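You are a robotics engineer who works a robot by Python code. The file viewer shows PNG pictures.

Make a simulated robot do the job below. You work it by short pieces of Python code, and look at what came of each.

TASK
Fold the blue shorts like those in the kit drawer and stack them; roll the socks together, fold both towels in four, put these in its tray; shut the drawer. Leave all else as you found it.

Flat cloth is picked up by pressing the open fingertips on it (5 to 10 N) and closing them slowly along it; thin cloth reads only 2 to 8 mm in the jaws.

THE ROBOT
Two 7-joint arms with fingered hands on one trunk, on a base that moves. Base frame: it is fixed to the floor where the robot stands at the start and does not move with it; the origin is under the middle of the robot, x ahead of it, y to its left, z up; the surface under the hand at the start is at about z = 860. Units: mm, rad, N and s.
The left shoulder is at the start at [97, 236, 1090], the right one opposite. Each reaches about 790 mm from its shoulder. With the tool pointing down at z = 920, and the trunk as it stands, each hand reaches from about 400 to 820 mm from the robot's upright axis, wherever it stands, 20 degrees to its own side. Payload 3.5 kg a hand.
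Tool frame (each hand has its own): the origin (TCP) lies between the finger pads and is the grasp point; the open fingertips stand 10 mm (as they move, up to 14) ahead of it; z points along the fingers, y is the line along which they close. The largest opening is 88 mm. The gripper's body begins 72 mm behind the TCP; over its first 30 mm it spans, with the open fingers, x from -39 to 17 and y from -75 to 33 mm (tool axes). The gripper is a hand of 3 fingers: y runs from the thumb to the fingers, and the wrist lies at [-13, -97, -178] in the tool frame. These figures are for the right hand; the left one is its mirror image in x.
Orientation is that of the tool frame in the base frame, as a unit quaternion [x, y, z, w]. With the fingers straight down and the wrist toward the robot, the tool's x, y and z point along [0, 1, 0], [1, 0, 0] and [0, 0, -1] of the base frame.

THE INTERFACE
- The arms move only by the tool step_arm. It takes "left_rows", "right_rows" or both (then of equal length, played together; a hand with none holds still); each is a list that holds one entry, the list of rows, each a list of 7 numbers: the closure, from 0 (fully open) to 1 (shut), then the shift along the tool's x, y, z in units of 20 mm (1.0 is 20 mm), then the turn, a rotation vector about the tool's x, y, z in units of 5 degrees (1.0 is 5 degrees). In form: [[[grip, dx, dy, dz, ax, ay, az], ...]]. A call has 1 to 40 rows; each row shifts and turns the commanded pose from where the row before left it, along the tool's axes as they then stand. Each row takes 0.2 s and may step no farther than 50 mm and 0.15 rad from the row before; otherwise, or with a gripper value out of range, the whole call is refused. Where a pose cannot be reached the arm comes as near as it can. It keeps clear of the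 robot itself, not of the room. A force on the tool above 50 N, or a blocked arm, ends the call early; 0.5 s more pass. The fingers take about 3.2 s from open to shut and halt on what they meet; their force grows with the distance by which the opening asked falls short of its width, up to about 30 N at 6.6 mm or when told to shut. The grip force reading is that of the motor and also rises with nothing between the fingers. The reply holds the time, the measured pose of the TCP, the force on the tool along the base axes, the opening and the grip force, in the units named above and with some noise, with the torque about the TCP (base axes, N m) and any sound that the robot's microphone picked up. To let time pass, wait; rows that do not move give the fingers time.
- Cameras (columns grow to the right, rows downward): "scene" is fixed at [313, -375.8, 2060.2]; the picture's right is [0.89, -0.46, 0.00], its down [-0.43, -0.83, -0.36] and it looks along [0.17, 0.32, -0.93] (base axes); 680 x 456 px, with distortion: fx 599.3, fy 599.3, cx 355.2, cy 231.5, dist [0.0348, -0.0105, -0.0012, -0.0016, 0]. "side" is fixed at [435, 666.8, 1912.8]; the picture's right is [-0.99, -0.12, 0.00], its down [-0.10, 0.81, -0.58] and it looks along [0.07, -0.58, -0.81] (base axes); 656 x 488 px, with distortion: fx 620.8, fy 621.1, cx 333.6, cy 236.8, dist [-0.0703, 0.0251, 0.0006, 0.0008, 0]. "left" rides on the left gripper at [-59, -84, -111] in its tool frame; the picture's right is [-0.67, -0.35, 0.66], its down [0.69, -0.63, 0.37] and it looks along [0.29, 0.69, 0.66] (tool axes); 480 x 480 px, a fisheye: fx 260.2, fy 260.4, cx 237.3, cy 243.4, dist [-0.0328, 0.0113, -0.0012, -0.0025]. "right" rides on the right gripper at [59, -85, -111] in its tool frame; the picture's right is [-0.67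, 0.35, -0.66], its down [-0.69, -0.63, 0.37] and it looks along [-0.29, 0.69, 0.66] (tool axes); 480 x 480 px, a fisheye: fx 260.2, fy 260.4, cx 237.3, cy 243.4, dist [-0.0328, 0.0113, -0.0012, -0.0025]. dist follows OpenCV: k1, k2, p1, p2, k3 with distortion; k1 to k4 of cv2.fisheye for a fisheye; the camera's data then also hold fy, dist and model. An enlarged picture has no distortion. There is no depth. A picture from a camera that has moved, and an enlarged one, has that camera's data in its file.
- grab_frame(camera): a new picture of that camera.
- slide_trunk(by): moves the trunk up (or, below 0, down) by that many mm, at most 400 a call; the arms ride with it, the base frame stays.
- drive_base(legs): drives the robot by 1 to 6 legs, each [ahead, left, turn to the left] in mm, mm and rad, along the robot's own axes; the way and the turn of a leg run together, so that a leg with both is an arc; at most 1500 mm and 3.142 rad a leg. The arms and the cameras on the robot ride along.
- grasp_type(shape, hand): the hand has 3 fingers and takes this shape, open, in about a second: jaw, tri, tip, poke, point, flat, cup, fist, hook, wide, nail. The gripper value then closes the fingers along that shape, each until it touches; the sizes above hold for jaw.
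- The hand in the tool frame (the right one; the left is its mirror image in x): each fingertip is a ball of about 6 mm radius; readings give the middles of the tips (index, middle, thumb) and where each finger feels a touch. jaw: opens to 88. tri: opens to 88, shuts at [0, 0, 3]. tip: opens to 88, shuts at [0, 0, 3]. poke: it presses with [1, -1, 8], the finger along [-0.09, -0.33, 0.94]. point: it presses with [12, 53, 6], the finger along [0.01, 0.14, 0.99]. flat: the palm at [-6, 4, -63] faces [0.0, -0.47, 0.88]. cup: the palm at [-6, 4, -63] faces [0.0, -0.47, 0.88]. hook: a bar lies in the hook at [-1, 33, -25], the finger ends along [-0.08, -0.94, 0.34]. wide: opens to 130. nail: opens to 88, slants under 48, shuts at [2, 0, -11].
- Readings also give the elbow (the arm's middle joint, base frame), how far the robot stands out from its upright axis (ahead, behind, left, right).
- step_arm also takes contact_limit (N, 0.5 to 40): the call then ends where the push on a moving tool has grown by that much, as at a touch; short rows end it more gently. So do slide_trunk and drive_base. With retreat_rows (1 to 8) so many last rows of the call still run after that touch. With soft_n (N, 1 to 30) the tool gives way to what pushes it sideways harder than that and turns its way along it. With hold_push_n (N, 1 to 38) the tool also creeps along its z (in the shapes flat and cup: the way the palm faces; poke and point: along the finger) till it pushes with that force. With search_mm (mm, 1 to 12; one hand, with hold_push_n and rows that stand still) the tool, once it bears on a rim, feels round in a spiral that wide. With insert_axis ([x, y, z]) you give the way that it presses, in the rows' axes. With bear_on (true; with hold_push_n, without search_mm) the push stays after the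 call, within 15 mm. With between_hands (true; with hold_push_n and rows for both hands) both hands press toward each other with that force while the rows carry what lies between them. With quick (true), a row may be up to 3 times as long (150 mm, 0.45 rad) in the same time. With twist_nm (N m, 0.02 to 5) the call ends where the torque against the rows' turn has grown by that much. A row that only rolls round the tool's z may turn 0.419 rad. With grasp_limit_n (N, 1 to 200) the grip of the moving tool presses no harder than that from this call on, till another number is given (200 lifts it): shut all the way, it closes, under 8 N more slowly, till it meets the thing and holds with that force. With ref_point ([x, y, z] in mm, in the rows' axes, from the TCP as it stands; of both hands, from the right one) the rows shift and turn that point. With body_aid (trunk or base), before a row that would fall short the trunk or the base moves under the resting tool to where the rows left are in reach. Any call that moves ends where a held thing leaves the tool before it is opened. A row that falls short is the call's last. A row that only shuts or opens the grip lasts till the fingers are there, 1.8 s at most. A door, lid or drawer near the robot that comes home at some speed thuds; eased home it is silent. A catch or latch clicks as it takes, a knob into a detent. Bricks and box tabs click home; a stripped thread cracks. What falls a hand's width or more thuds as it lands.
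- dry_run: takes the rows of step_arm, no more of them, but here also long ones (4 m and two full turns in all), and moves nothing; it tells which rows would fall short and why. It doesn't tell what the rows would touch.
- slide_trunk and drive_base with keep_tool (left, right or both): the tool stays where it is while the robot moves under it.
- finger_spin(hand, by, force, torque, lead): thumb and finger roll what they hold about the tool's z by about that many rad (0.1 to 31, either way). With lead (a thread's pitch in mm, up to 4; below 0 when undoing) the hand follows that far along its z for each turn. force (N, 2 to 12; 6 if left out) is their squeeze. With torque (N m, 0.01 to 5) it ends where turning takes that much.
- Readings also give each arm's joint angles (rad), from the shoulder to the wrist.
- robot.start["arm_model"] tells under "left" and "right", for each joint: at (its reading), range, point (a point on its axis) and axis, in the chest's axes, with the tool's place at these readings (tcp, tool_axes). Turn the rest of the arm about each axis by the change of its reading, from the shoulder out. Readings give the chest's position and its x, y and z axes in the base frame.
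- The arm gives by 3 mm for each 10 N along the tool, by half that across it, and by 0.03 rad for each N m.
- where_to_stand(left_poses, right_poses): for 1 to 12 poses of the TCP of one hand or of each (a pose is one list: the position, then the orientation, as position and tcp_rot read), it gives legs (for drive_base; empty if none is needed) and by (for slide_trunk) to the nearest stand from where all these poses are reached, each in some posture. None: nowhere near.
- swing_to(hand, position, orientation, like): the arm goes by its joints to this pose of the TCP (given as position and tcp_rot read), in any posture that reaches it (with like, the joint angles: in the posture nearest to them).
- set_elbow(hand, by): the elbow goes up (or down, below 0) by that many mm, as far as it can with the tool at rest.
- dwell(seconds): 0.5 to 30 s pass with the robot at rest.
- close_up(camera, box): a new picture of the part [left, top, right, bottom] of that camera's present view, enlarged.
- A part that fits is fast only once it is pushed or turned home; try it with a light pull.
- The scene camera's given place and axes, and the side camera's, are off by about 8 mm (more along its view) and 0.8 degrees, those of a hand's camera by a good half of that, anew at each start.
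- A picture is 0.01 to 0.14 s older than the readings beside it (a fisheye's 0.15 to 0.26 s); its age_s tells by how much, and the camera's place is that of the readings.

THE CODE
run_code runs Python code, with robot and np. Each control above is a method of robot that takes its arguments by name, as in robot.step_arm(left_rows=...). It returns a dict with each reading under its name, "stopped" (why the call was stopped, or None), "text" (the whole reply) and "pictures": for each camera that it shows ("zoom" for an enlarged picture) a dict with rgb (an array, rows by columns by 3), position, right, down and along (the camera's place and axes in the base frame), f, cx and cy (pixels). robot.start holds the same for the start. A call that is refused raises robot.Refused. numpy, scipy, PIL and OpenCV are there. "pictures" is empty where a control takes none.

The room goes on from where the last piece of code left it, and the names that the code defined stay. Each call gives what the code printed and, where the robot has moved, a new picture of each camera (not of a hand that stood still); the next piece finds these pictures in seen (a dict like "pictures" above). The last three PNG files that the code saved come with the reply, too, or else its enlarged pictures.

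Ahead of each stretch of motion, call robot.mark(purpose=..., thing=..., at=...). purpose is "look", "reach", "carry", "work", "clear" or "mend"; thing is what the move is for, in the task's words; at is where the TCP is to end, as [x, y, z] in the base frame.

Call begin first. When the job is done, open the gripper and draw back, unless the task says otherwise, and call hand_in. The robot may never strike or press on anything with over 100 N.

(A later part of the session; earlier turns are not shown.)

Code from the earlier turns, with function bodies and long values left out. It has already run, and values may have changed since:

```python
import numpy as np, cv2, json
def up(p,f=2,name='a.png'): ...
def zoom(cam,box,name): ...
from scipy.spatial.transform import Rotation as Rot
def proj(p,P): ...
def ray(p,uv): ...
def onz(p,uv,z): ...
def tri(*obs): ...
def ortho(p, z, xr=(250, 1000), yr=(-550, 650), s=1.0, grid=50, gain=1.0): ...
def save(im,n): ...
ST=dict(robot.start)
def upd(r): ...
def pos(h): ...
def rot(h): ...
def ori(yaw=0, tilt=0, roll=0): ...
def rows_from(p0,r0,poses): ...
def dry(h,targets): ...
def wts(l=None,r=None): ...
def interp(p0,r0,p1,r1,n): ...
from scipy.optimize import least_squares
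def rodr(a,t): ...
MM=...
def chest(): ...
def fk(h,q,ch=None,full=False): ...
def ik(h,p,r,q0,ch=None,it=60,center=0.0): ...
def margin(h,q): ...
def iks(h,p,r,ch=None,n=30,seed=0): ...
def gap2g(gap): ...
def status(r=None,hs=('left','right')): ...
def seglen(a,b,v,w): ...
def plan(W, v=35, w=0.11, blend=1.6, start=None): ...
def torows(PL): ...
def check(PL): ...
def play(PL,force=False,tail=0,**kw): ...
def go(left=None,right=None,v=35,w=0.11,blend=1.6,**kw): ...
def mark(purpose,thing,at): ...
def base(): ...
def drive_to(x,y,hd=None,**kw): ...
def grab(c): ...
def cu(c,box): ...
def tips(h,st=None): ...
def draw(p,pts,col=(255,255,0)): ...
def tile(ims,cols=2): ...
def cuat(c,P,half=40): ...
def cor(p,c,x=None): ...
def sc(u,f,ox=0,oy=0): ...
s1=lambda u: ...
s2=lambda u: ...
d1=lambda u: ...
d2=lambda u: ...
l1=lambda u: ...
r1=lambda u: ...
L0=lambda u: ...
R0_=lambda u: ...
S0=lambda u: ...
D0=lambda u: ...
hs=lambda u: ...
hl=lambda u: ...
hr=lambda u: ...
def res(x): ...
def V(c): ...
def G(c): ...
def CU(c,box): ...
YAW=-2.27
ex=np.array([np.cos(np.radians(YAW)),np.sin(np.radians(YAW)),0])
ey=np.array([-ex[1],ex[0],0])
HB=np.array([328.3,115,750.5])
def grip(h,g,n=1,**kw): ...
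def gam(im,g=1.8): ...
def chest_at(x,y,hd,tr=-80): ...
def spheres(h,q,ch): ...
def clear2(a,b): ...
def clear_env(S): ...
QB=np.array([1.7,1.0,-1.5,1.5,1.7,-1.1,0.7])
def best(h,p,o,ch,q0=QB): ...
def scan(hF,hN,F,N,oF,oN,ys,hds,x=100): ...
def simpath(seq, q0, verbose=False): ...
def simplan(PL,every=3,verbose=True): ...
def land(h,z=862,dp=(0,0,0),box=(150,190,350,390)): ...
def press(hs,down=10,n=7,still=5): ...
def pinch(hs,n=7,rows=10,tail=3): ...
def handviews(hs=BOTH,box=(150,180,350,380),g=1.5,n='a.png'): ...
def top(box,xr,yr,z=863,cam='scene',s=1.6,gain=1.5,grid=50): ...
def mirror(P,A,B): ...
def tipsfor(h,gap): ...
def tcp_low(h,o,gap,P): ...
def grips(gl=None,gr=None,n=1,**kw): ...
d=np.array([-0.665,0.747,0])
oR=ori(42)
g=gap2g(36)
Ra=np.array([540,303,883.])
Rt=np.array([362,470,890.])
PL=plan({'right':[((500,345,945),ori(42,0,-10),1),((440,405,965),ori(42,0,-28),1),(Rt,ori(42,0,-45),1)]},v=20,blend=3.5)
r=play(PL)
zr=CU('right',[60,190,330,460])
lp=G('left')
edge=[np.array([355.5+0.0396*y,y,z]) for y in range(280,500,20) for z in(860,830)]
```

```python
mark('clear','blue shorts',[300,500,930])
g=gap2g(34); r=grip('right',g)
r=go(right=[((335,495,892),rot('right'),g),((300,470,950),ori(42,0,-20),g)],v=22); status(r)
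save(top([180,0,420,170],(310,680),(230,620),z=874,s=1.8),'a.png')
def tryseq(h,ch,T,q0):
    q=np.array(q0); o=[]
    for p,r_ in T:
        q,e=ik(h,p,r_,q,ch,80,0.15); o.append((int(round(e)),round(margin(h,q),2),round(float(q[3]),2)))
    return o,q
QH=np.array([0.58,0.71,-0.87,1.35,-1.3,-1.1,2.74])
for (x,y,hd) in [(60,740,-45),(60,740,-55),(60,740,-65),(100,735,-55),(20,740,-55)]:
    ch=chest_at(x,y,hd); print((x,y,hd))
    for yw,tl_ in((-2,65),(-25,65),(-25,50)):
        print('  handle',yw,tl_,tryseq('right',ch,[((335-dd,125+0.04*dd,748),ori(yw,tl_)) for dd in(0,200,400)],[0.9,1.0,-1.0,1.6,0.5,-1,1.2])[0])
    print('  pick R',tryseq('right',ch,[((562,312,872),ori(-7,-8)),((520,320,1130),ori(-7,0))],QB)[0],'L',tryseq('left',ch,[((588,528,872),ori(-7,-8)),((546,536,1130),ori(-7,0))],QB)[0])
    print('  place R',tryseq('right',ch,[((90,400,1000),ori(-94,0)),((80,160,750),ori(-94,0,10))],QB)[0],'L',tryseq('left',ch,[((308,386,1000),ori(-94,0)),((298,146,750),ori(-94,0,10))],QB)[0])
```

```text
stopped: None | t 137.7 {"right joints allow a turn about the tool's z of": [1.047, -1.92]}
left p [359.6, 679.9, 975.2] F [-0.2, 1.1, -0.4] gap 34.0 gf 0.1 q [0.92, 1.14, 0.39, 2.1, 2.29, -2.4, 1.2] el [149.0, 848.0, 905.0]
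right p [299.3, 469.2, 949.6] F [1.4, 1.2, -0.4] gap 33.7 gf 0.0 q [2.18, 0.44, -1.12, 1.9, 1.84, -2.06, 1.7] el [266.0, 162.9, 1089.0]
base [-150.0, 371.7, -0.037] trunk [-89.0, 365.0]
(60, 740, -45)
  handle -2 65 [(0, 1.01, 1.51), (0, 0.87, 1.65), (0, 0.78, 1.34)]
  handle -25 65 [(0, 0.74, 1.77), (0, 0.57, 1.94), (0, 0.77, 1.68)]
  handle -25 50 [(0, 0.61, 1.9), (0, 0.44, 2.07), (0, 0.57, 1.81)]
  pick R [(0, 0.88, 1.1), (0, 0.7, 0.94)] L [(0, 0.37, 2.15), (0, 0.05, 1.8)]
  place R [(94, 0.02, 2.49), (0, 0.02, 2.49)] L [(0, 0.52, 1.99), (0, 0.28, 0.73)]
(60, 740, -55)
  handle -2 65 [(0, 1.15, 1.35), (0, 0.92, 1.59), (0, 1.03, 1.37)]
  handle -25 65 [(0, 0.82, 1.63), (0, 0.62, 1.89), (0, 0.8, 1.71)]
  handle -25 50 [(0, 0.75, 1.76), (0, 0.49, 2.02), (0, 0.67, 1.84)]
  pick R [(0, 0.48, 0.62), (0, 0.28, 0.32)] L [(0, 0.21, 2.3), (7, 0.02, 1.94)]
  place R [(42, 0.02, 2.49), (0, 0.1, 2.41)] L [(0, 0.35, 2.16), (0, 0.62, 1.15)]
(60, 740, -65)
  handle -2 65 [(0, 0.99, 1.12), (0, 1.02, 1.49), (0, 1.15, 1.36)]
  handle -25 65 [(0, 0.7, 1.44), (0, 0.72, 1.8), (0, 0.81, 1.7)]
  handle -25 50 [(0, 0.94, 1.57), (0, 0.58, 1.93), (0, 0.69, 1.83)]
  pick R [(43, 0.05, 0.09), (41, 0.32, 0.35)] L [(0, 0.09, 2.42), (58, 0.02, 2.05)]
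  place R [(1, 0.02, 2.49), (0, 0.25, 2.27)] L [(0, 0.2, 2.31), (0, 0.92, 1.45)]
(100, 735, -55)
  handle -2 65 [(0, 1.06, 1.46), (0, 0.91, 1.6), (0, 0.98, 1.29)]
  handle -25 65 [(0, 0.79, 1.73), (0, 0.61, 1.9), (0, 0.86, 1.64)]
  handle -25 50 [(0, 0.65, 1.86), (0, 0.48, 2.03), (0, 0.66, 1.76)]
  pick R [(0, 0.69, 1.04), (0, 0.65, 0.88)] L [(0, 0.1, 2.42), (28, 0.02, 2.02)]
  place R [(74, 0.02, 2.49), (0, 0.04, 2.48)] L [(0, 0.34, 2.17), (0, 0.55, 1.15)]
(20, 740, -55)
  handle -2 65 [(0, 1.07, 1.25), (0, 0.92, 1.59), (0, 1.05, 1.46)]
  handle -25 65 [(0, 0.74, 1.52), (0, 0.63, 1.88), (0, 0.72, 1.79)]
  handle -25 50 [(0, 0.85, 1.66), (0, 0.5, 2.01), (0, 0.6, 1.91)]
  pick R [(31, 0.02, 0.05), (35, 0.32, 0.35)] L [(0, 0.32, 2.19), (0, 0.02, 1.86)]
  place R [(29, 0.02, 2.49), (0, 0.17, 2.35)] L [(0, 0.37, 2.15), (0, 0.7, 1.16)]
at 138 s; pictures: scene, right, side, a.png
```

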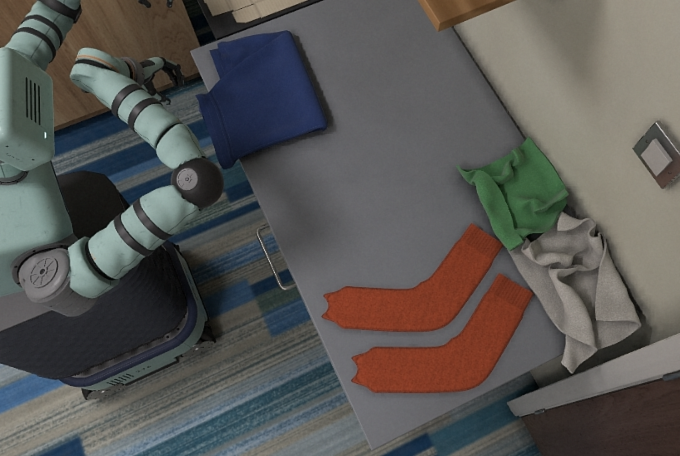

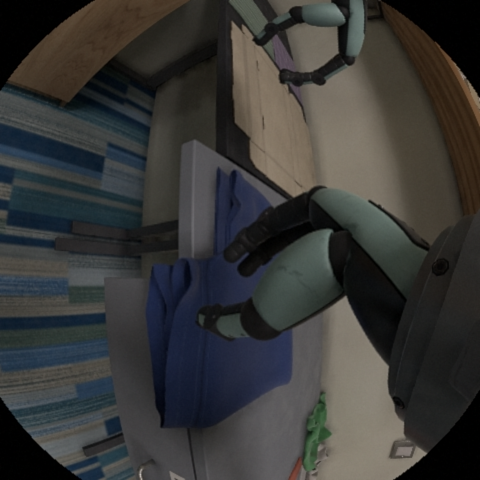

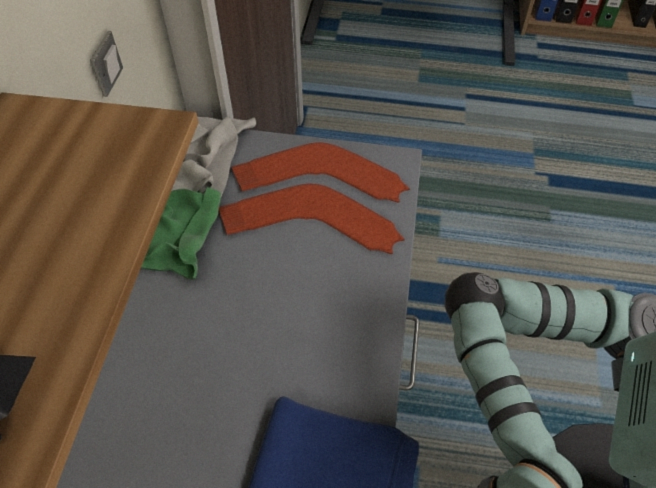

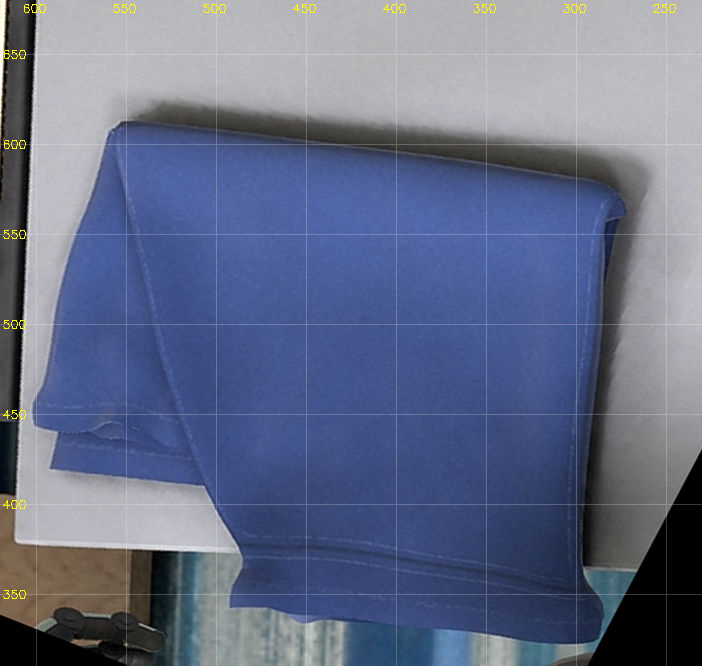

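```python
mark('reach','kit drawer handle',HB)
r=upd(robot.set_elbow(hand='left',by=160)); status(r)
if ST['left_elbow'][2]>990:
    r=drive_to(60,745,np.radians(-46)); status(r)
```

```text
stopped: None | t 139.3 {}
left p [359.8, 679.7, 975.3] F [1.1, 0.5, 0.3] gap 34.0 gf 0.0 q [0.15, 1.79, 0.66, 2.05, 2.15, -1.35, 0.67] el [36.0, 894.0, 1056.0]
right p [299.8, 469.5, 949.4] F [0.8, 0.7, 0.8] gap 33.7 gf 0.0 q [2.17, 0.43, -1.12, 1.9, 1.84, -2.07, 1.7] el [266.0, 164.0, 1088.0]
base [-150.0, 371.6, -0.039] trunk [-89.0, 365.0]
stopped: None | t 142.1 {}
left p [638.8, 629.6, 976.3] F [0.2, 1.2, -0.8] gap 34.0 gf 0.0 q [0.15, 1.79, 0.65, 2.05, 2.15, -1.35, 0.67] el [547.0, 1007.0, 1057.0]
right p [452.3, 515.5, 950.0] F [1.5, -0.6, 0.9] gap 33.7 gf 0.1 q [2.16, 0.43, -1.12, 1.9, 1.84, -2.07, 1.7] el [221.0, 314.0, 1088.0]
base [55.8, 752.4, -0.787] trunk [-89.0, 365.0]
at 142 s; pictures: scene, right, left, side
```

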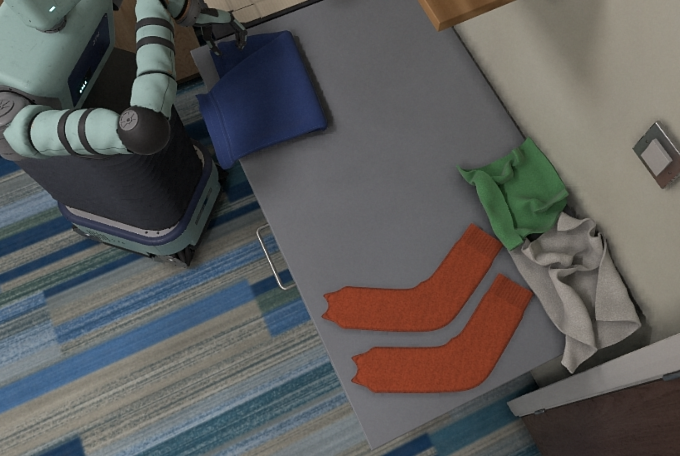

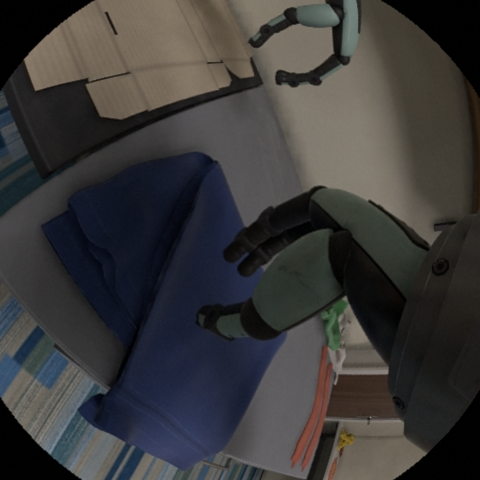

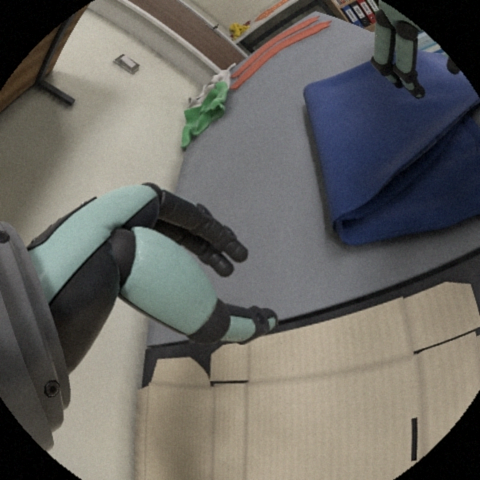

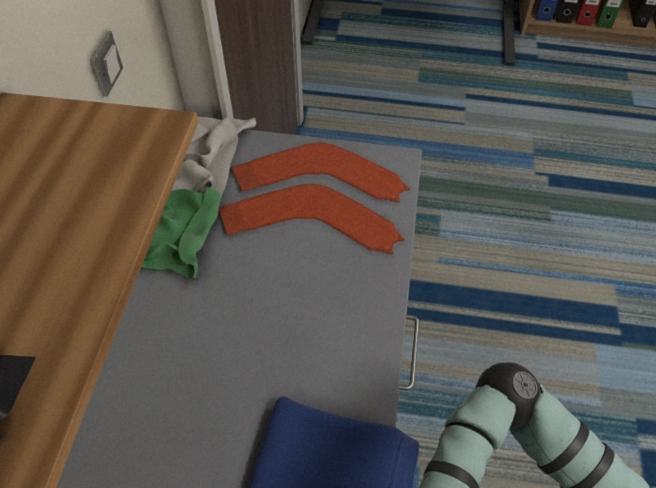

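```python
HB2=HB-ey*8; g=gap2g(34); oH=ori(YAW,68); zH=oH.apply([0,0,1])
WH=[((320,290,950),ori(-2,20),g),((235,130,850),ori(YAW,50),g),(HB2-zH*40,oH,g)]
PL=plan({'right':WH+[(HB2+zH*7,oH,g),(HB2+zH*7-ex*430,oH,g)]},blend=0.1)
print(check(PL)); print(simplan(PL,4))
```

```text
['every row is in reach']
0 arms 151 env 135 marg 0.57 {'right': [214.0, 300.0, 1079.0]}
4 arms 301 env 135 marg 0.22 {'right': [76.0, 198.0, 1005.0]}
8 arms 378 env 146 marg 0.21 {'right': [-100.0, 202.0, 939.0]}
12 arms 380 env 152 marg 0.45 {'right': [-173.0, 283.0, 823.0]}
16 arms 380 env 123 marg 0.52 {'right': [-65.0, 350.0, 720.0]}
20 arms 380 env 150 marg 0.39 {'right': [-71.0, 363.0, 714.0]}
24 arms 381 env 288 marg 0.1 {'right': [-154.0, 389.0, 729.0]}
28 arms 380 env 374 marg 0.02 {'right': [-131.0, 394.0, 717.0]}
31 arms 381 env 376 marg 0.02 {'right': [-172.0, 407.0, 731.0]}
[150.76  81.62   0.02]
at 142 s; pictures: scene, side
```

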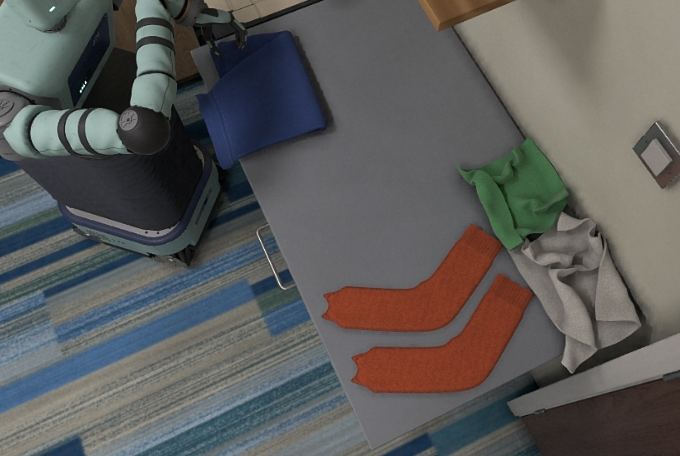

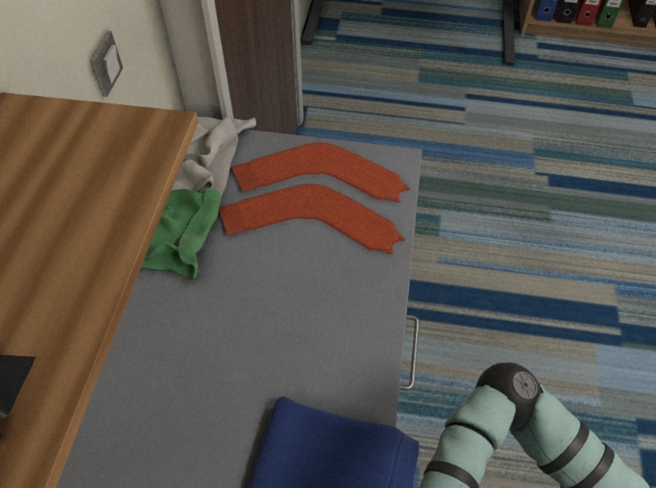

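```python
def simq(h,PLh,q0=None,every=4):
    q=np.array(ST[h+'_joint angles'] if q0 is None else q0); out=[]
    for i,(p,o,g_) in enumerate(PLh):
        q,e=ik(h,p,o,q,None,30,0.0)
        if i%every==0 or i==len(PLh)-1: out.append((p.round().tolist(),fk(h,q,full=True)[2][3].round().tolist(),round(margin(h,q),2),int(np.minimum(q-MM[h]['rng'][:,0],MM[h]['rng'][:,1]-q).argmin())+1))
    return out,q
for tl_,yw in((50,YAW),(55,-15),(45,-15)):
    o=ori(yw,tl_); z_=o.apply([0,0,1])
    PL=plan({'right':[((320,290,950),ori(yw,15),g),((250,130,860),ori(yw,40),g),(HB2-z_*40,o,g),(HB2+z_*7,o,g),(HB2+z_*7-ex*420,o,g)]},blend=0.1)
    print(tl_,yw,check(PL)); 
    for x in simq('right',PL['right'])[0][3:]: print('   ',x)
```

```text
50 -2.27 ['every row is in reach']
    ([262.0, 157.0, 875.0], [-158.0, 261.0, 841.0], 0.49, 4)
    ([303.0, 108.0, 771.0], [-80.0, 314.0, 747.0], 0.84, 5)
    ([234.0, 111.0, 746.0], [-124.0, 341.0, 741.0], 0.67, 5)
    ([95.0, 116.0, 746.0], [-201.0, 381.0, 762.0], 0.32, 5)
    ([-43.0, 122.0, 746.0], [-237.0, 404.0, 781.0], 0.02, 5)
    ([-86.0, 123.0, 746.0], [-185.0, 386.0, 748.0], 0.02, 5)
55 -15 ['every row is in reach']
    ([262.0, 156.0, 875.0], [-198.0, 250.0, 936.0], 0.35, 4)
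    ([302.0, 114.0, 769.0], [-157.0, 254.0, 855.0], 0.73, 4)
    ([234.0, 109.0, 746.0], [-196.0, 260.0, 895.0], 0.73, 4)
    ([96.0, 115.0, 746.0], [-243.0, 281.0, 985.0], 0.74, 4)
    ([-43.0, 120.0, 746.0], [-253.0, 295.0, 1022.0], 0.52, 1)
    ([-86.0, 122.0, 746.0], [-263.0, 305.0, 1018.0], 0.48, 1)
45 -15 ['every row is in reach']
    ([262.0, 157.0, 875.0], [-198.0, 249.0, 936.0], 0.34, 4)
    ([306.0, 113.0, 773.0], [-153.0, 249.0, 859.0], 0.68, 4)
    ([233.0, 110.0, 746.0], [-196.0, 250.0, 927.0], 0.66, 4)
    ([95.0, 115.0, 746.0], [-216.0, 265.0, 1039.0], 0.66, 4)
    ([-44.0, 121.0, 746.0], [-199.0, 262.0, 1068.0], 0.58, 2)
    ([-87.0, 122.0, 746.0], [-210.0, 267.0, 1061.0], 0.61, 2)
at 142 s; pictures: scene, side
```

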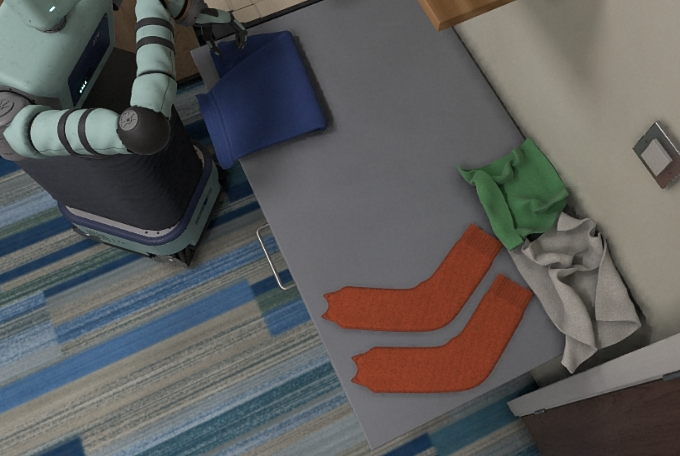

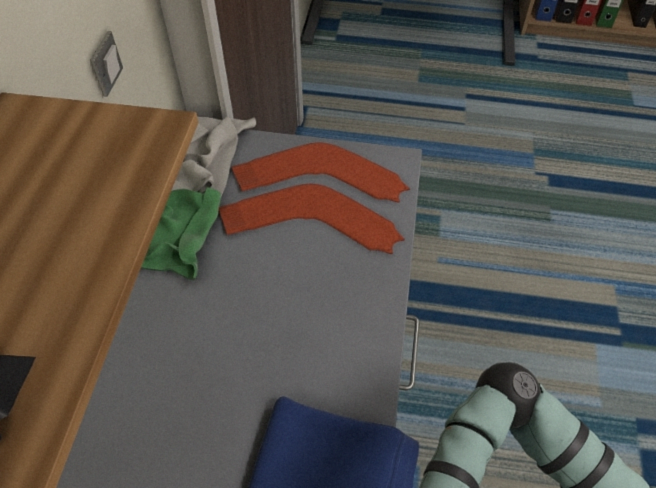

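```python
oH=ori(-15,56); zH=oH.apply([0,0,1])
mark('reach','kit drawer handle',HB2+zH*6)
r=go(right=[((320,290,950),ori(-15,15),g),((250,130,860),ori(-15,40),g),(HB2-zH*35,oH,g)],blend=2); status(r,['right'])
r=go(right=[(HB2+zH*6,oH,g)],v=12); status(r,['right'])
if not r['stopped']:
    r=grip('right',1.0,2); status(r,['right']); print(ST['right_fingertips'])
```

```text
stopped: None | t 146.2 {"right joints allow a turn about the tool's z of": [0.175, -4.014]}
right p [300.7, 115.0, 770.7] F [1.2, 0.0, 1.3] gap 33.7 gf 0.1 q [0.48, 1.2, -0.45, 1.8, 1.07, 0.3, -0.11] el [-161.0, 252.0, 862.0]
base [55.7, 752.4, -0.787] trunk [-89.0, 365.0]
stopped: None | t 148.2 {"right joints allow a turn about the tool's z of": [0.175, -4.189]}
right p [333.8, 105.3, 747.4] F [-0.4, 0.4, 2.3] gap 33.7 gf 0.1 q [0.62, 1.11, -0.57, 1.67, 1.0, 0.31, -0.08] el [-126.0, 245.0, 845.0]
base [55.7, 752.4, -0.787] trunk [-89.0, 365.0]
stopped: None | t 150.1 {'left_mean force': [1.24, -0.17, 0.22], 'right_mean force': [0.93, 0.34, 2.39], 'right_touch': [[3.7, 2.0, -3.7], [-11.2, 3.9, -1.9], [-0.8, -4.3, -5.1]], "right joints allow a turn about the tool's z of": [0.175, -4.189]}
right p [336.4, 105.4, 745.5] F [6.4, 1.2, 2.6] gap 0.0 gf 30.1 q [0.62, 1.11, -0.57, 1.66, 1.0, 0.31, -0.08] el [-125.0, 244.0, 844.0]
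base [55.8, 752.4, -0.785] trunk [-89.0, 365.0]
[[5.1, 0.4, 3.2], [-10.2, 2.0, 1.7], [-1.2, -4.4, 0.6]]
at 150 s; pictures: scene, right, side
```

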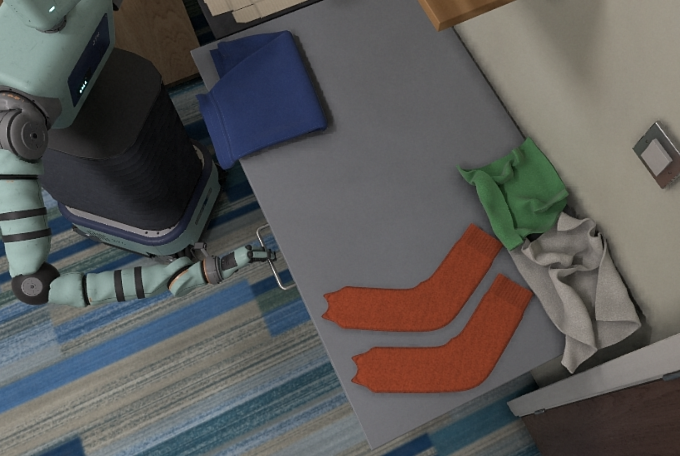

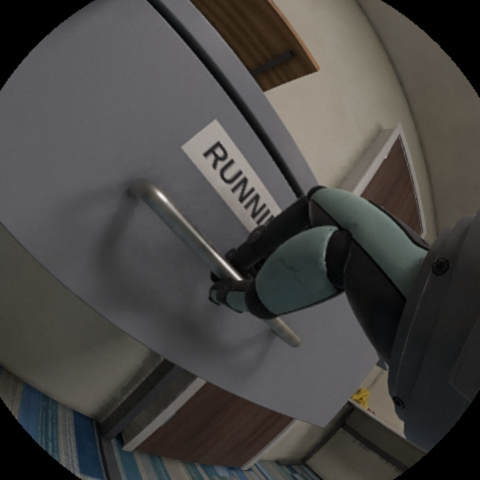

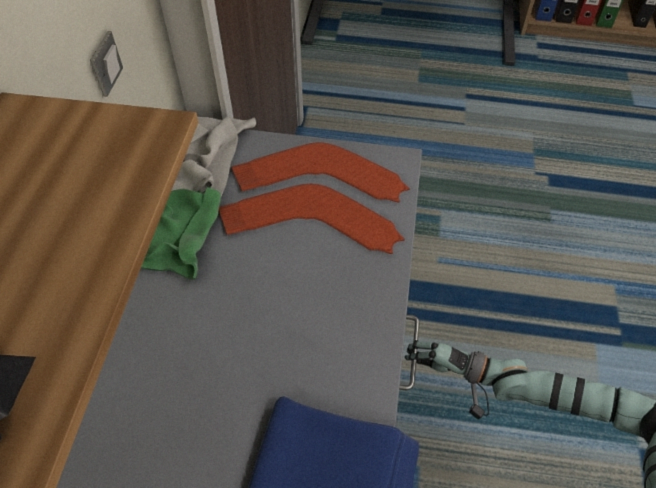

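```python
HP1=pos('right').copy(); oH=rot('right')
mark('work','kit drawer',HP1-ex*400)
r=go(right=[(HP1-ex*90,oH,1)],v=16,soft_n=10); status(r,['right'])
save(top([130,0,420,230],(230,680),(130,620),z=874,s=1.6),'a.png')
```

```text
stopped: None | t 152.1 {'right_touch': [[5.4, 3.9, -9.8], [-11.2, 4.2, -2.4], [0.0, -3.7, -6.1]], "right joints allow a turn about the tool's z of": [0.349, -4.014]}
right p [247.3, 109.4, 745.1] F [13.2, -0.7, 2.0] gap 0.0 gf 30.2 q [0.37, 1.33, -0.51, 1.78, 0.92, 0.55, -0.03] el [-190.0, 257.0, 893.0]
base [55.7, 752.4, -0.787] trunk [-89.0, 365.0]
at 152 s; pictures: scene, right, side, a.png
```

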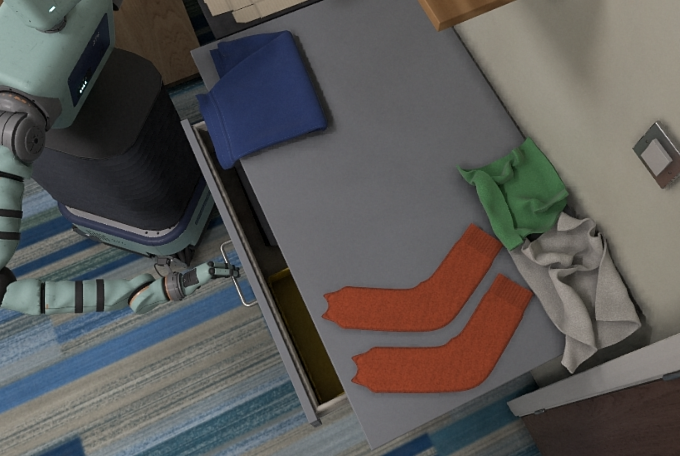

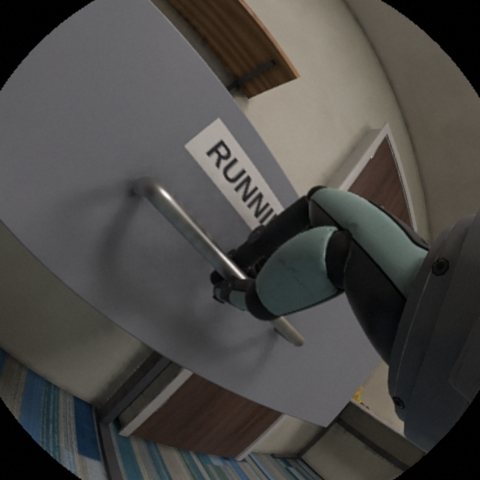

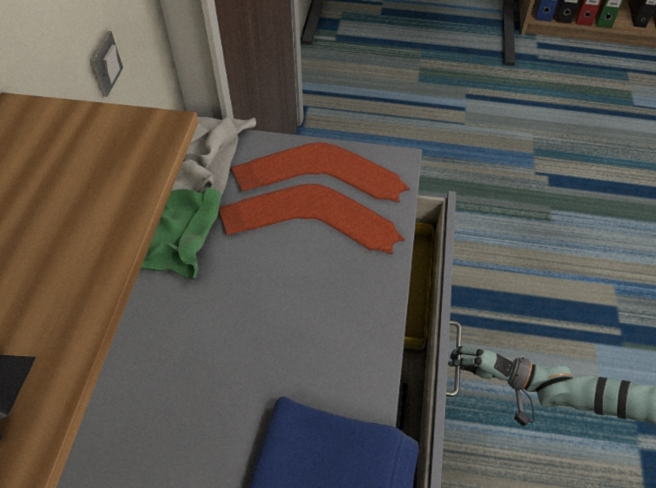

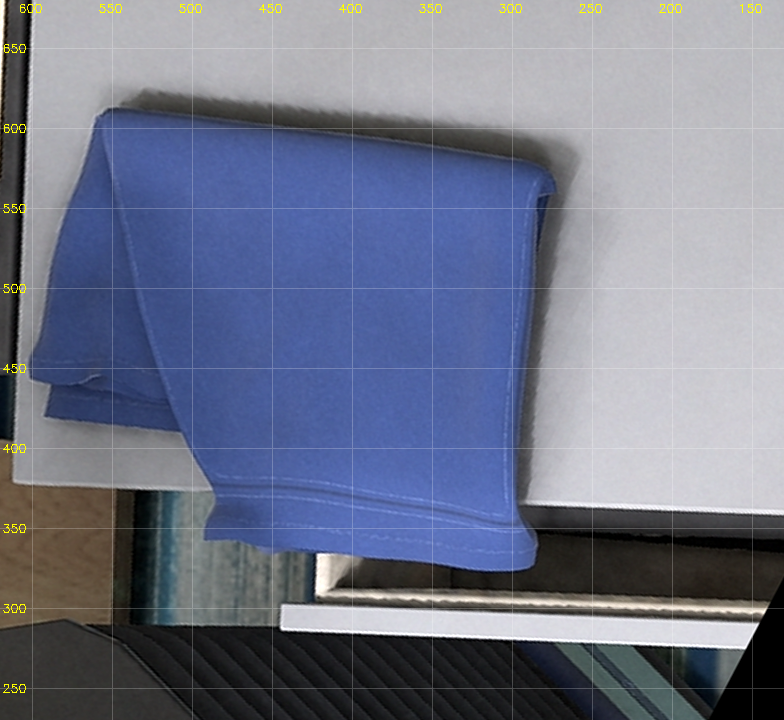

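```python
Sv=V('scene'); pts=[onz(Sv,u,720) for u in((162,84),(160,100),(148,118),(120,128))]; print(np.round(pts))
if min(p[1] for p in pts)>497:
    mark('work','kit drawer',HP1-ex*420)
    r=go(right=[(HP1-ex*365,oH,1)],v=20,soft_n=10); status(r,['right'])
    if not r['stopped']:
        r=go(right=[(HP1-ex*425,oH,1)],v=4,contact_limit=12); status(r,['right'])
```

```text
[[283. 677. 720.]
 [261. 634. 720.]
 [214. 598. 720.]
 [141. 603. 720.]]
stopped: None | t 155.9 {'right_touch': [[5.4, 3.4, -10.1], [-10.7, 4.2, -1.8], [-0.5, -4.1, -6.0]], "right joints allow a turn about the tool's z of": [2.618, -6.283]}
right p [-27.9, 120.0, 744.8] F [13.4, 1.3, 2.6] gap 0.0 gf 30.1 q [-0.56, 1.73, -0.3, 1.58, 0.56, 1.66, -0.16] el [-248.0, 291.0, 1023.0]
base [55.7, 752.4, -0.787] trunk [-89.0, 365.0]
STOP stopped in row 13 (right hand): the force on the tool changed by as much as was asked; the commanded pose now lies on the row's line, as far along as the tool got
stopped: stopped in row 13 (right hand): the force on the tool changed by as much as was asked; the commanded pose now lies on the row's line, as far along as the tool got | t 158.9 {'right_touch': [[5.3, 4.0, -9.8], [-10.7, 2.8, -2.6], [-0.5, -4.2, -5.9]], "right joints allow a turn about the tool's z of": [2.618, -6.283], 'stopped in row 13 (right hand)': "the force on the tool changed by as much as was asked; the commanded pose now lies on the row's line, as far along as the tool got"}
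right p [-62.3, 121.4, 744.3] F [9.3, 2.4, 1.2] gap 0.0 gf 29.4 q [-0.61, 1.7, -0.29, 1.5, 0.47, 1.77, -0.16] el [-255.0, 297.0, 1021.0]
base [55.6, 752.4, -0.787] trunk [-90.0, 365.0]
at 159 s; pictures: scene, right, side
```

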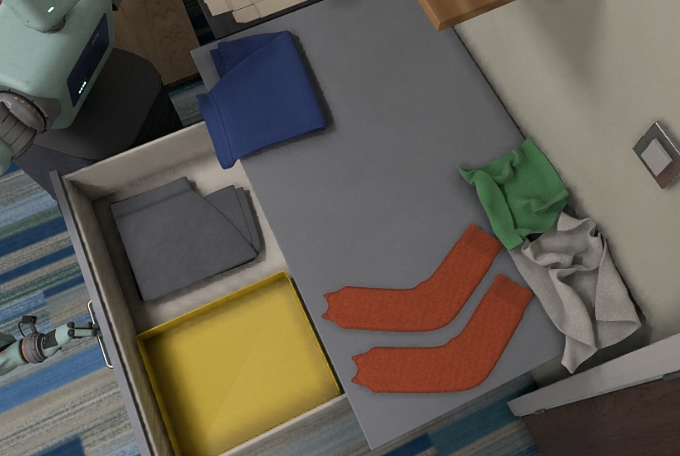

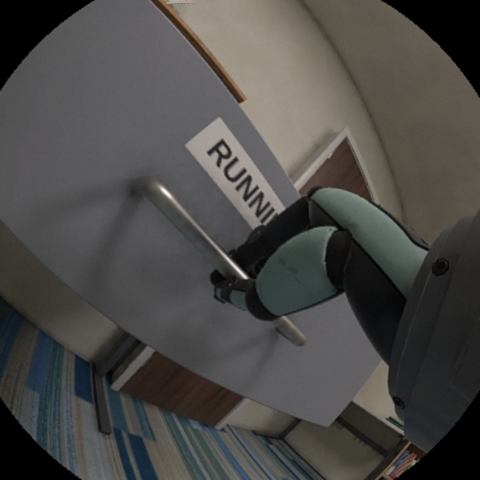

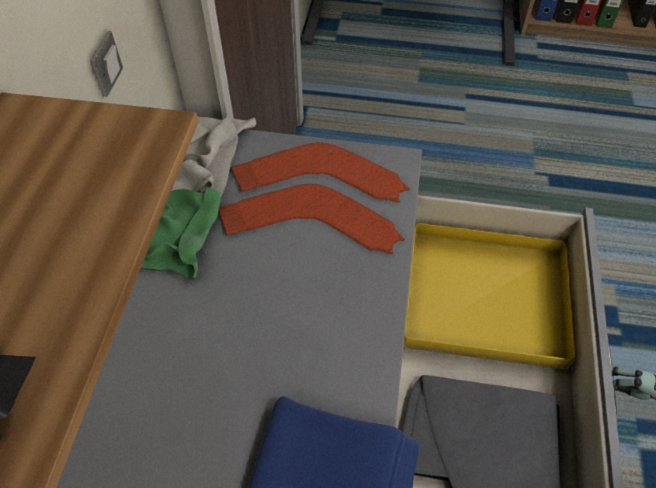

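```python
HOPEN=pos('right').copy()
a=CU('scene',[40,110,380,456]); b=CU('side',[370,180,640,488])
save(np.hstack([ortho(a,720,(-60,420),(-300,520),0.85,gain=1.5),ortho(b,720,(-60,420),(-300,520),0.85,gain=1.6)]),'a.png')
save(ortho(CU('scene',[90,160,290,320]),724,(0,390),(90,470),1.8,grid=50,gain=1.6),'b.png')
Rg=np.array([556,312,876.]); Lg=np.array([582,528,876.]); oP=ori(-7,-8); g=gap2g(60)
for W in ([(HOPEN-zH*40,oH,g),((-105,140,900),ori(-10,45),g),((100,200,950),ori(0,35),g),((400,280,960),ori(-5,10),g),(Rg+[0,0,30],oP,g)],
          [(HOPEN-zH*40,oH,g),((-105,140,900),ori(10,50),g),((200,180,930),ori(15,45),g),((450,280,960),ori(0,15),g),(Rg+[0,0,30],oP,g)]):
    PL=plan({'right':W},blend=2); o,q=simq('right',PL['right'],every=3); print([c[:200] for c in check(PL)],q.round(2))
    for x in o: print('   ',x)
```

```text
['right hand would fall short: row 17, 18, 19, 20, 21, 22, 23, 24, 25, 26 (row 17: joint 1, 7 at its end (1 is at the shoulder); short by 12.0 mm and 0.017 rad; another posture of the arm reaches the la'] [-0.8   2.55  1.23  1.48 -1.18  0.79  2.98]
    ([-71.0, 124.0, 751.0], [-254.0, 295.0, 1026.0], 0.5, 1)
    ([-100.0, 135.0, 838.0], [-138.0, 244.0, 1104.0], 0.16, 6)
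    ([-68.0, 151.0, 909.0], [-79.0, 268.0, 1171.0], 0.02, 2)
    ([28.0, 179.0, 932.0], [-251.0, 402.0, 1163.0], 0.02, 2)
    ([125.0, 207.0, 951.0], [-232.0, 381.0, 1175.0], 0.08, 2)
    ([224.0, 233.0, 954.0], [-178.0, 334.0, 1192.0], 0.18, 2)
    ([323.0, 259.0, 957.0], [-76.0, 313.0, 1219.0], 0.02, 2)
    ([421.0, 284.0, 952.0], [-13.0, 250.0, 1146.0], 0.02, 2)
    ([517.0, 304.0, 920.0], [-10.0, 243.0, 1132.0], 0.02, 2)
    ([556.0, 312.0, 906.0], [-9.0, 240.0, 1127.0], 0.02, 2)
['right hand would fall short: row 23, 24, 25, 26, 27, 28 (row 23: joint 2, 7 at its end (1 is at the shoulder); short by 29.0 mm and 0.07 rad; another posture of the arm reaches the last pose; with bod'] [-0.87  2.55  1.37  1.3  -1.33  0.94  2.98]
    ([-71.0, 124.0, 751.0], [-254.0, 295.0, 1026.0], 0.5, 1)
    ([-100.0, 135.0, 832.0], [-162.0, 248.0, 1086.0], 0.14, 6)
    ([-76.0, 144.0, 903.0], [-140.0, 263.0, 1139.0], 0.04, 6)
    ([24.0, 157.0, 913.0], [-75.0, 271.0, 1175.0], 0.02, 2)
    ([124.0, 170.0, 923.0], [-88.0, 292.0, 1197.0], 0.02, 2)
    ([223.0, 189.0, 933.0], [-81.0, 295.0, 1202.0], 0.02, 2)
    ([316.0, 226.0, 944.0], [-68.0, 297.0, 1205.0], 0.02, 2)
    ([410.0, 264.0, 955.0], [-20.0, 259.0, 1161.0], 0.02, 2)
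    ([496.0, 294.0, 937.0], [-8.0, 239.0, 1123.0], 0.02, 2)
    ([556.0, 312.0, 906.0], [-8.0, 237.0, 1119.0], 0.02, 2)
at 159 s; pictures: scene, side, a.png, b.png
```

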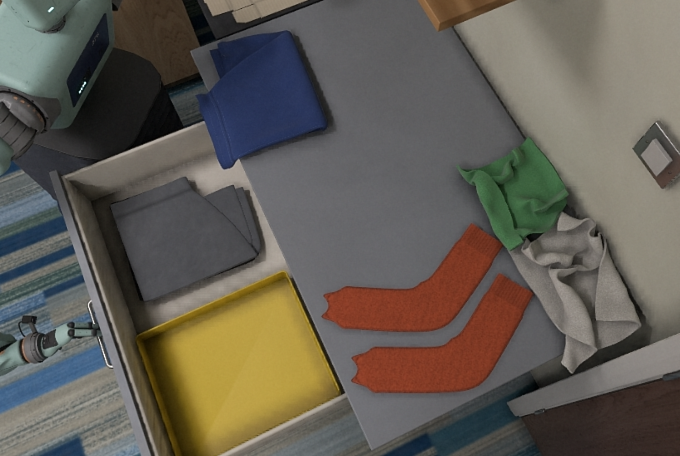

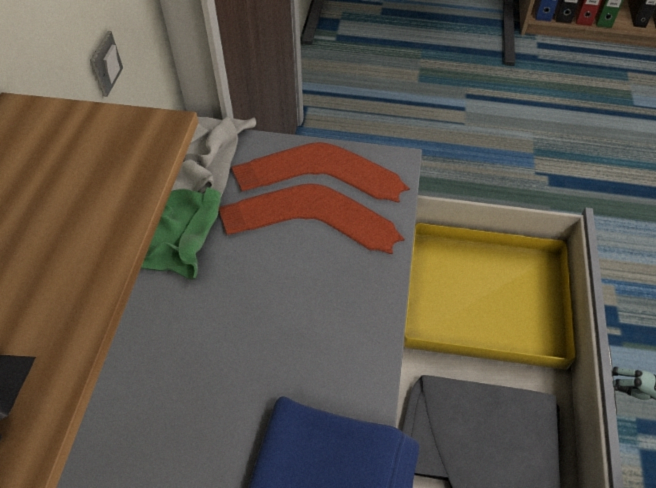

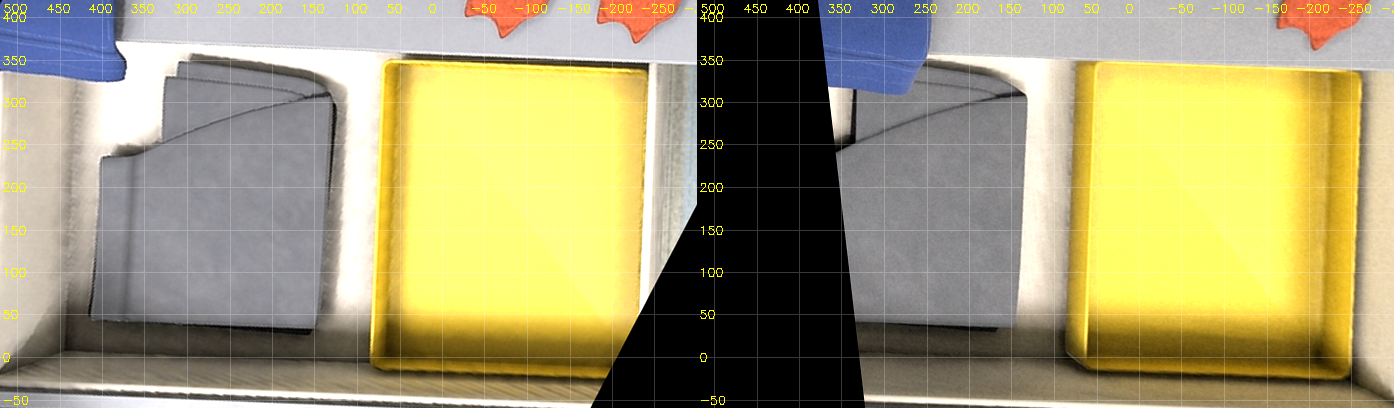

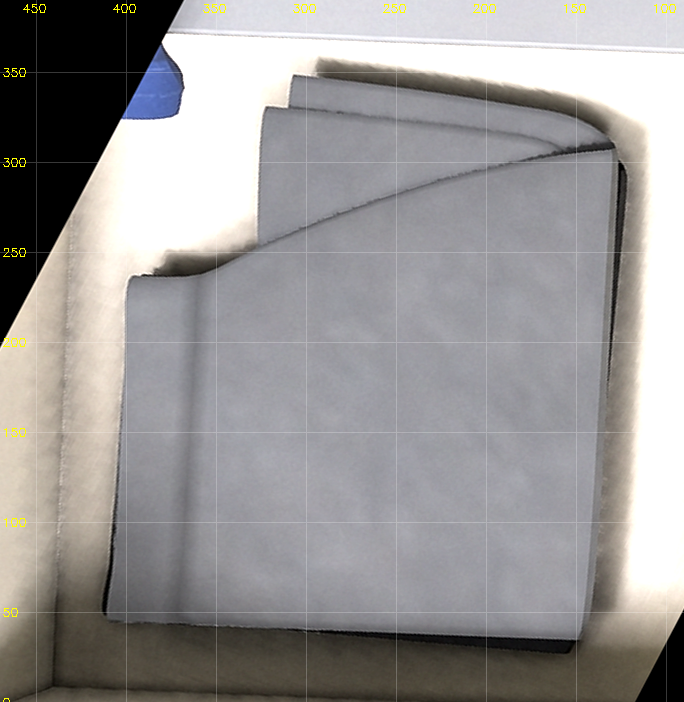

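```python
def clear_all(S,D=398):
    bx=lambda lo,hi:(np.linalg.norm(np.maximum(0,np.maximum(np.array(lo)-S[:,:3],S[:,:3]-np.array(hi))),axis=1)-S[:,3]).min()
    return float(min(bx((345,-380,0),(1000,1200,890)),bx((345-D,-270,655),(400,492,832)),bx((680,85,1320),(1000,1500,1360)),(960-S[:,0]-S[:,3]).min()))
W=[(HOPEN-zH*40,oH,g),((-125,130,880),ori(-10,52),g)]
PL=plan({'right':W},blend=2); o,q1=simq('right',PL['right'],every=3); print(check(PL),q1.round(2),o[-1])
pT=np.array([500,300,980.]); oT=ori(-7,0)
for like in (QB,[1.5,0.9,-1.0,1.3,1.7,-1.4,0.6]):
    qT,e=ik('right',pT,oT,like,None,80,0.2); print(qT.round(2),round(e,1),fk('right',qT,full=True)[2][3].round())
    print([(fk('right',q1+(qT-q1)*t)[0].round().tolist(),round(clear_all(spheres('right',q1+(qT-q1)*t,chest())))) for t in np.linspace(0,1,9)])
```

```text
['every row is in reach'] [-0.32  2.23 -1.16  1.55  0.06  2.84 -0.82] ([-125.0, 130.0, 880.0], [-160.0, 262.0, 1122.0], 0.02, 6)
[ 1.97  0.77 -1.02  1.44  1.87 -1.58  0.93] 0.0 [ 140.  233. 1061.]
[([-125.0, 130.0, 880.0], 93), ([-85.0, 126.0, 821.0], 33), ([-11.0, 88.0, 761.0], -28), ([90.0, 40.0, 725.0], -55), ([210.0, 13.0, 721.0], -58), ([333.0, 29.0, 751.0], -55), ([437.0, 96.0, 812.0], -32), ([495.0, 196.0, 892.0], 8), ([500.0, 300.0, 980.0], 97)]
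[ 1.92  0.74 -0.92  1.43  1.84 -1.67  0.95] 0.0 [ 146.  234. 1045.]
[([-125.0, 130.0, 880.0], 93), ([-83.0, 128.0, 818.0], 31), ([-8.0, 90.0, 757.0], -28), ([94.0, 41.0, 721.0], -55), ([214.0, 14.0, 718.0], -58), ([336.0, 30.0, 748.0], -55), ([438.0, 97.0, 809.0], -32), ([495.0, 197.0, 891.0], 7), ([500.0, 300.0, 980.0], 97)]
at 159 s; pictures: scene, side
```

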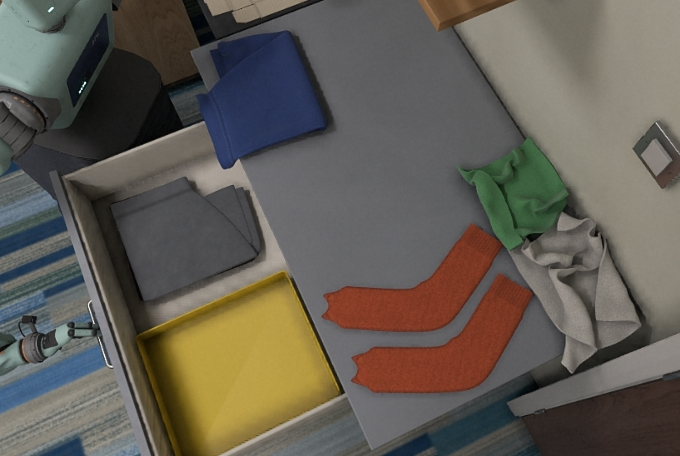

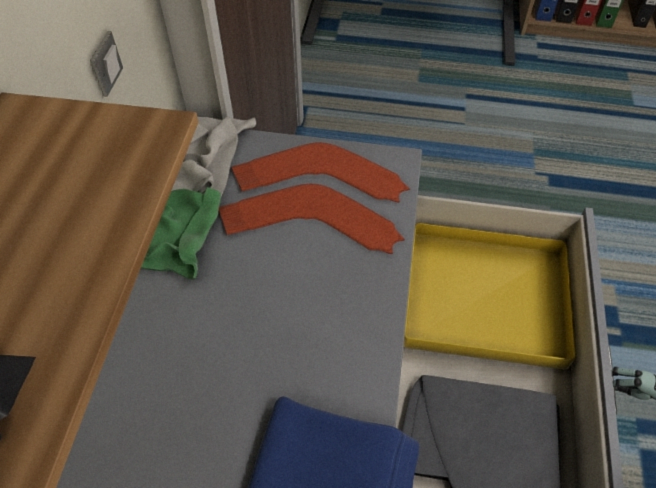

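```python
from scipy.optimize import minimize
def jointpath(h,qa,qb,clearf,cmin=60,zmin=None,N=17,ch=None,extra=None):
    ch=ch or chest(); ts=np.linspace(0,1,N); rg=MM[h]['rng']
    def Q(x): x=x.reshape(3,7); return qa+np.outer(ts,qb-qa)+np.stack([np.sin(np.pi*ts*k) for k in(1,2,3)],1)@x
    def rs(x):
        q=Q(x); r=list(np.diff(q,axis=0).ravel()*1.0); P=[]
        for i,qq in enumerate(q):
            S=spheres(h,qq,ch); p=fk(h,qq,ch)[0]; P.append(p)
            S=np.vstack([S,[*p,15]]); r.append(max(0,cmin*min(1,0.3+3*ts[i])-clearf(S))*0.03)
            r+=list(np.maximum(0,rg[:,0]+.2-qq)*5)+list(np.maximum(0,qq-rg[:,1]+.2)*5)
        r+=list(np.diff(P,axis=0).ravel()*0.006)
        return np.array(r)
    s=least_squares(rs,np.zeros(21),max_nfev=40); return Q(s.x)
qa=simq('right',plan({'right':[(HOPEN-zH*40,oH,g)]})['right'])[1]
qT,e=ik('right',Rg+[-10,0,70],oP,QB,None,80,0.2)
def clr(S): return clear_all(S)
QP=jointpath('right',qa,qT,clr,70)
for q in QP[::2]: p,R_=fk('right',q); print(q.round(2),p.round(),round(clr(spheres('right',q,chest()))))
W=[(HOPEN-zH*40,oH,g)]+[(fk('right',q)[0],Rot.from_matrix(fk('right',q)[1]),g) for q in QP[1:]]
PLr=plan({'right':W},blend=1); o,q=simq('right',PLr['right'],every=3); print(len(PLr['right']),[c[:200] for c in check(PLr)],q.round(2))
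```

```text
[-0.84  1.79 -0.22  1.49  0.45  1.98 -0.28] [-94. 130. 767.] 41
[-0.92  1.45  0.24  1.56  0.64  1.74  0.07] [-112.   85.  838.] 62
[-0.9   1.27  0.61  1.7   0.78  1.33  0.34] [-89.  55. 924.] 85
[-0.65  1.27  0.77  1.91  0.9   0.74  0.51] [ 30.  51. 985.] 67
[-0.14  1.35  0.63  2.06  1.1   0.09  0.59] [ 169.   85. 1022.] 97
[ 0.55  1.35  0.22  2.04  1.39 -0.49  0.65] [ 278.  125. 1039.] 82
[ 1.21  1.2  -0.28  1.83  1.68 -0.94  0.7 ] [ 383.  173. 1034.] 70
[ 1.69  0.9  -0.69  1.48  1.83 -1.33  0.77] [485. 244. 999.] 114
[ 1.98  0.51 -0.98  1.07  1.87 -1.71  0.84] [546. 312. 946.] 63
34 ['every row is in reach'] [-0.71  2.55  1.31  1.44  2.   -0.98  0.92]
at 159 s; pictures: scene, side
```

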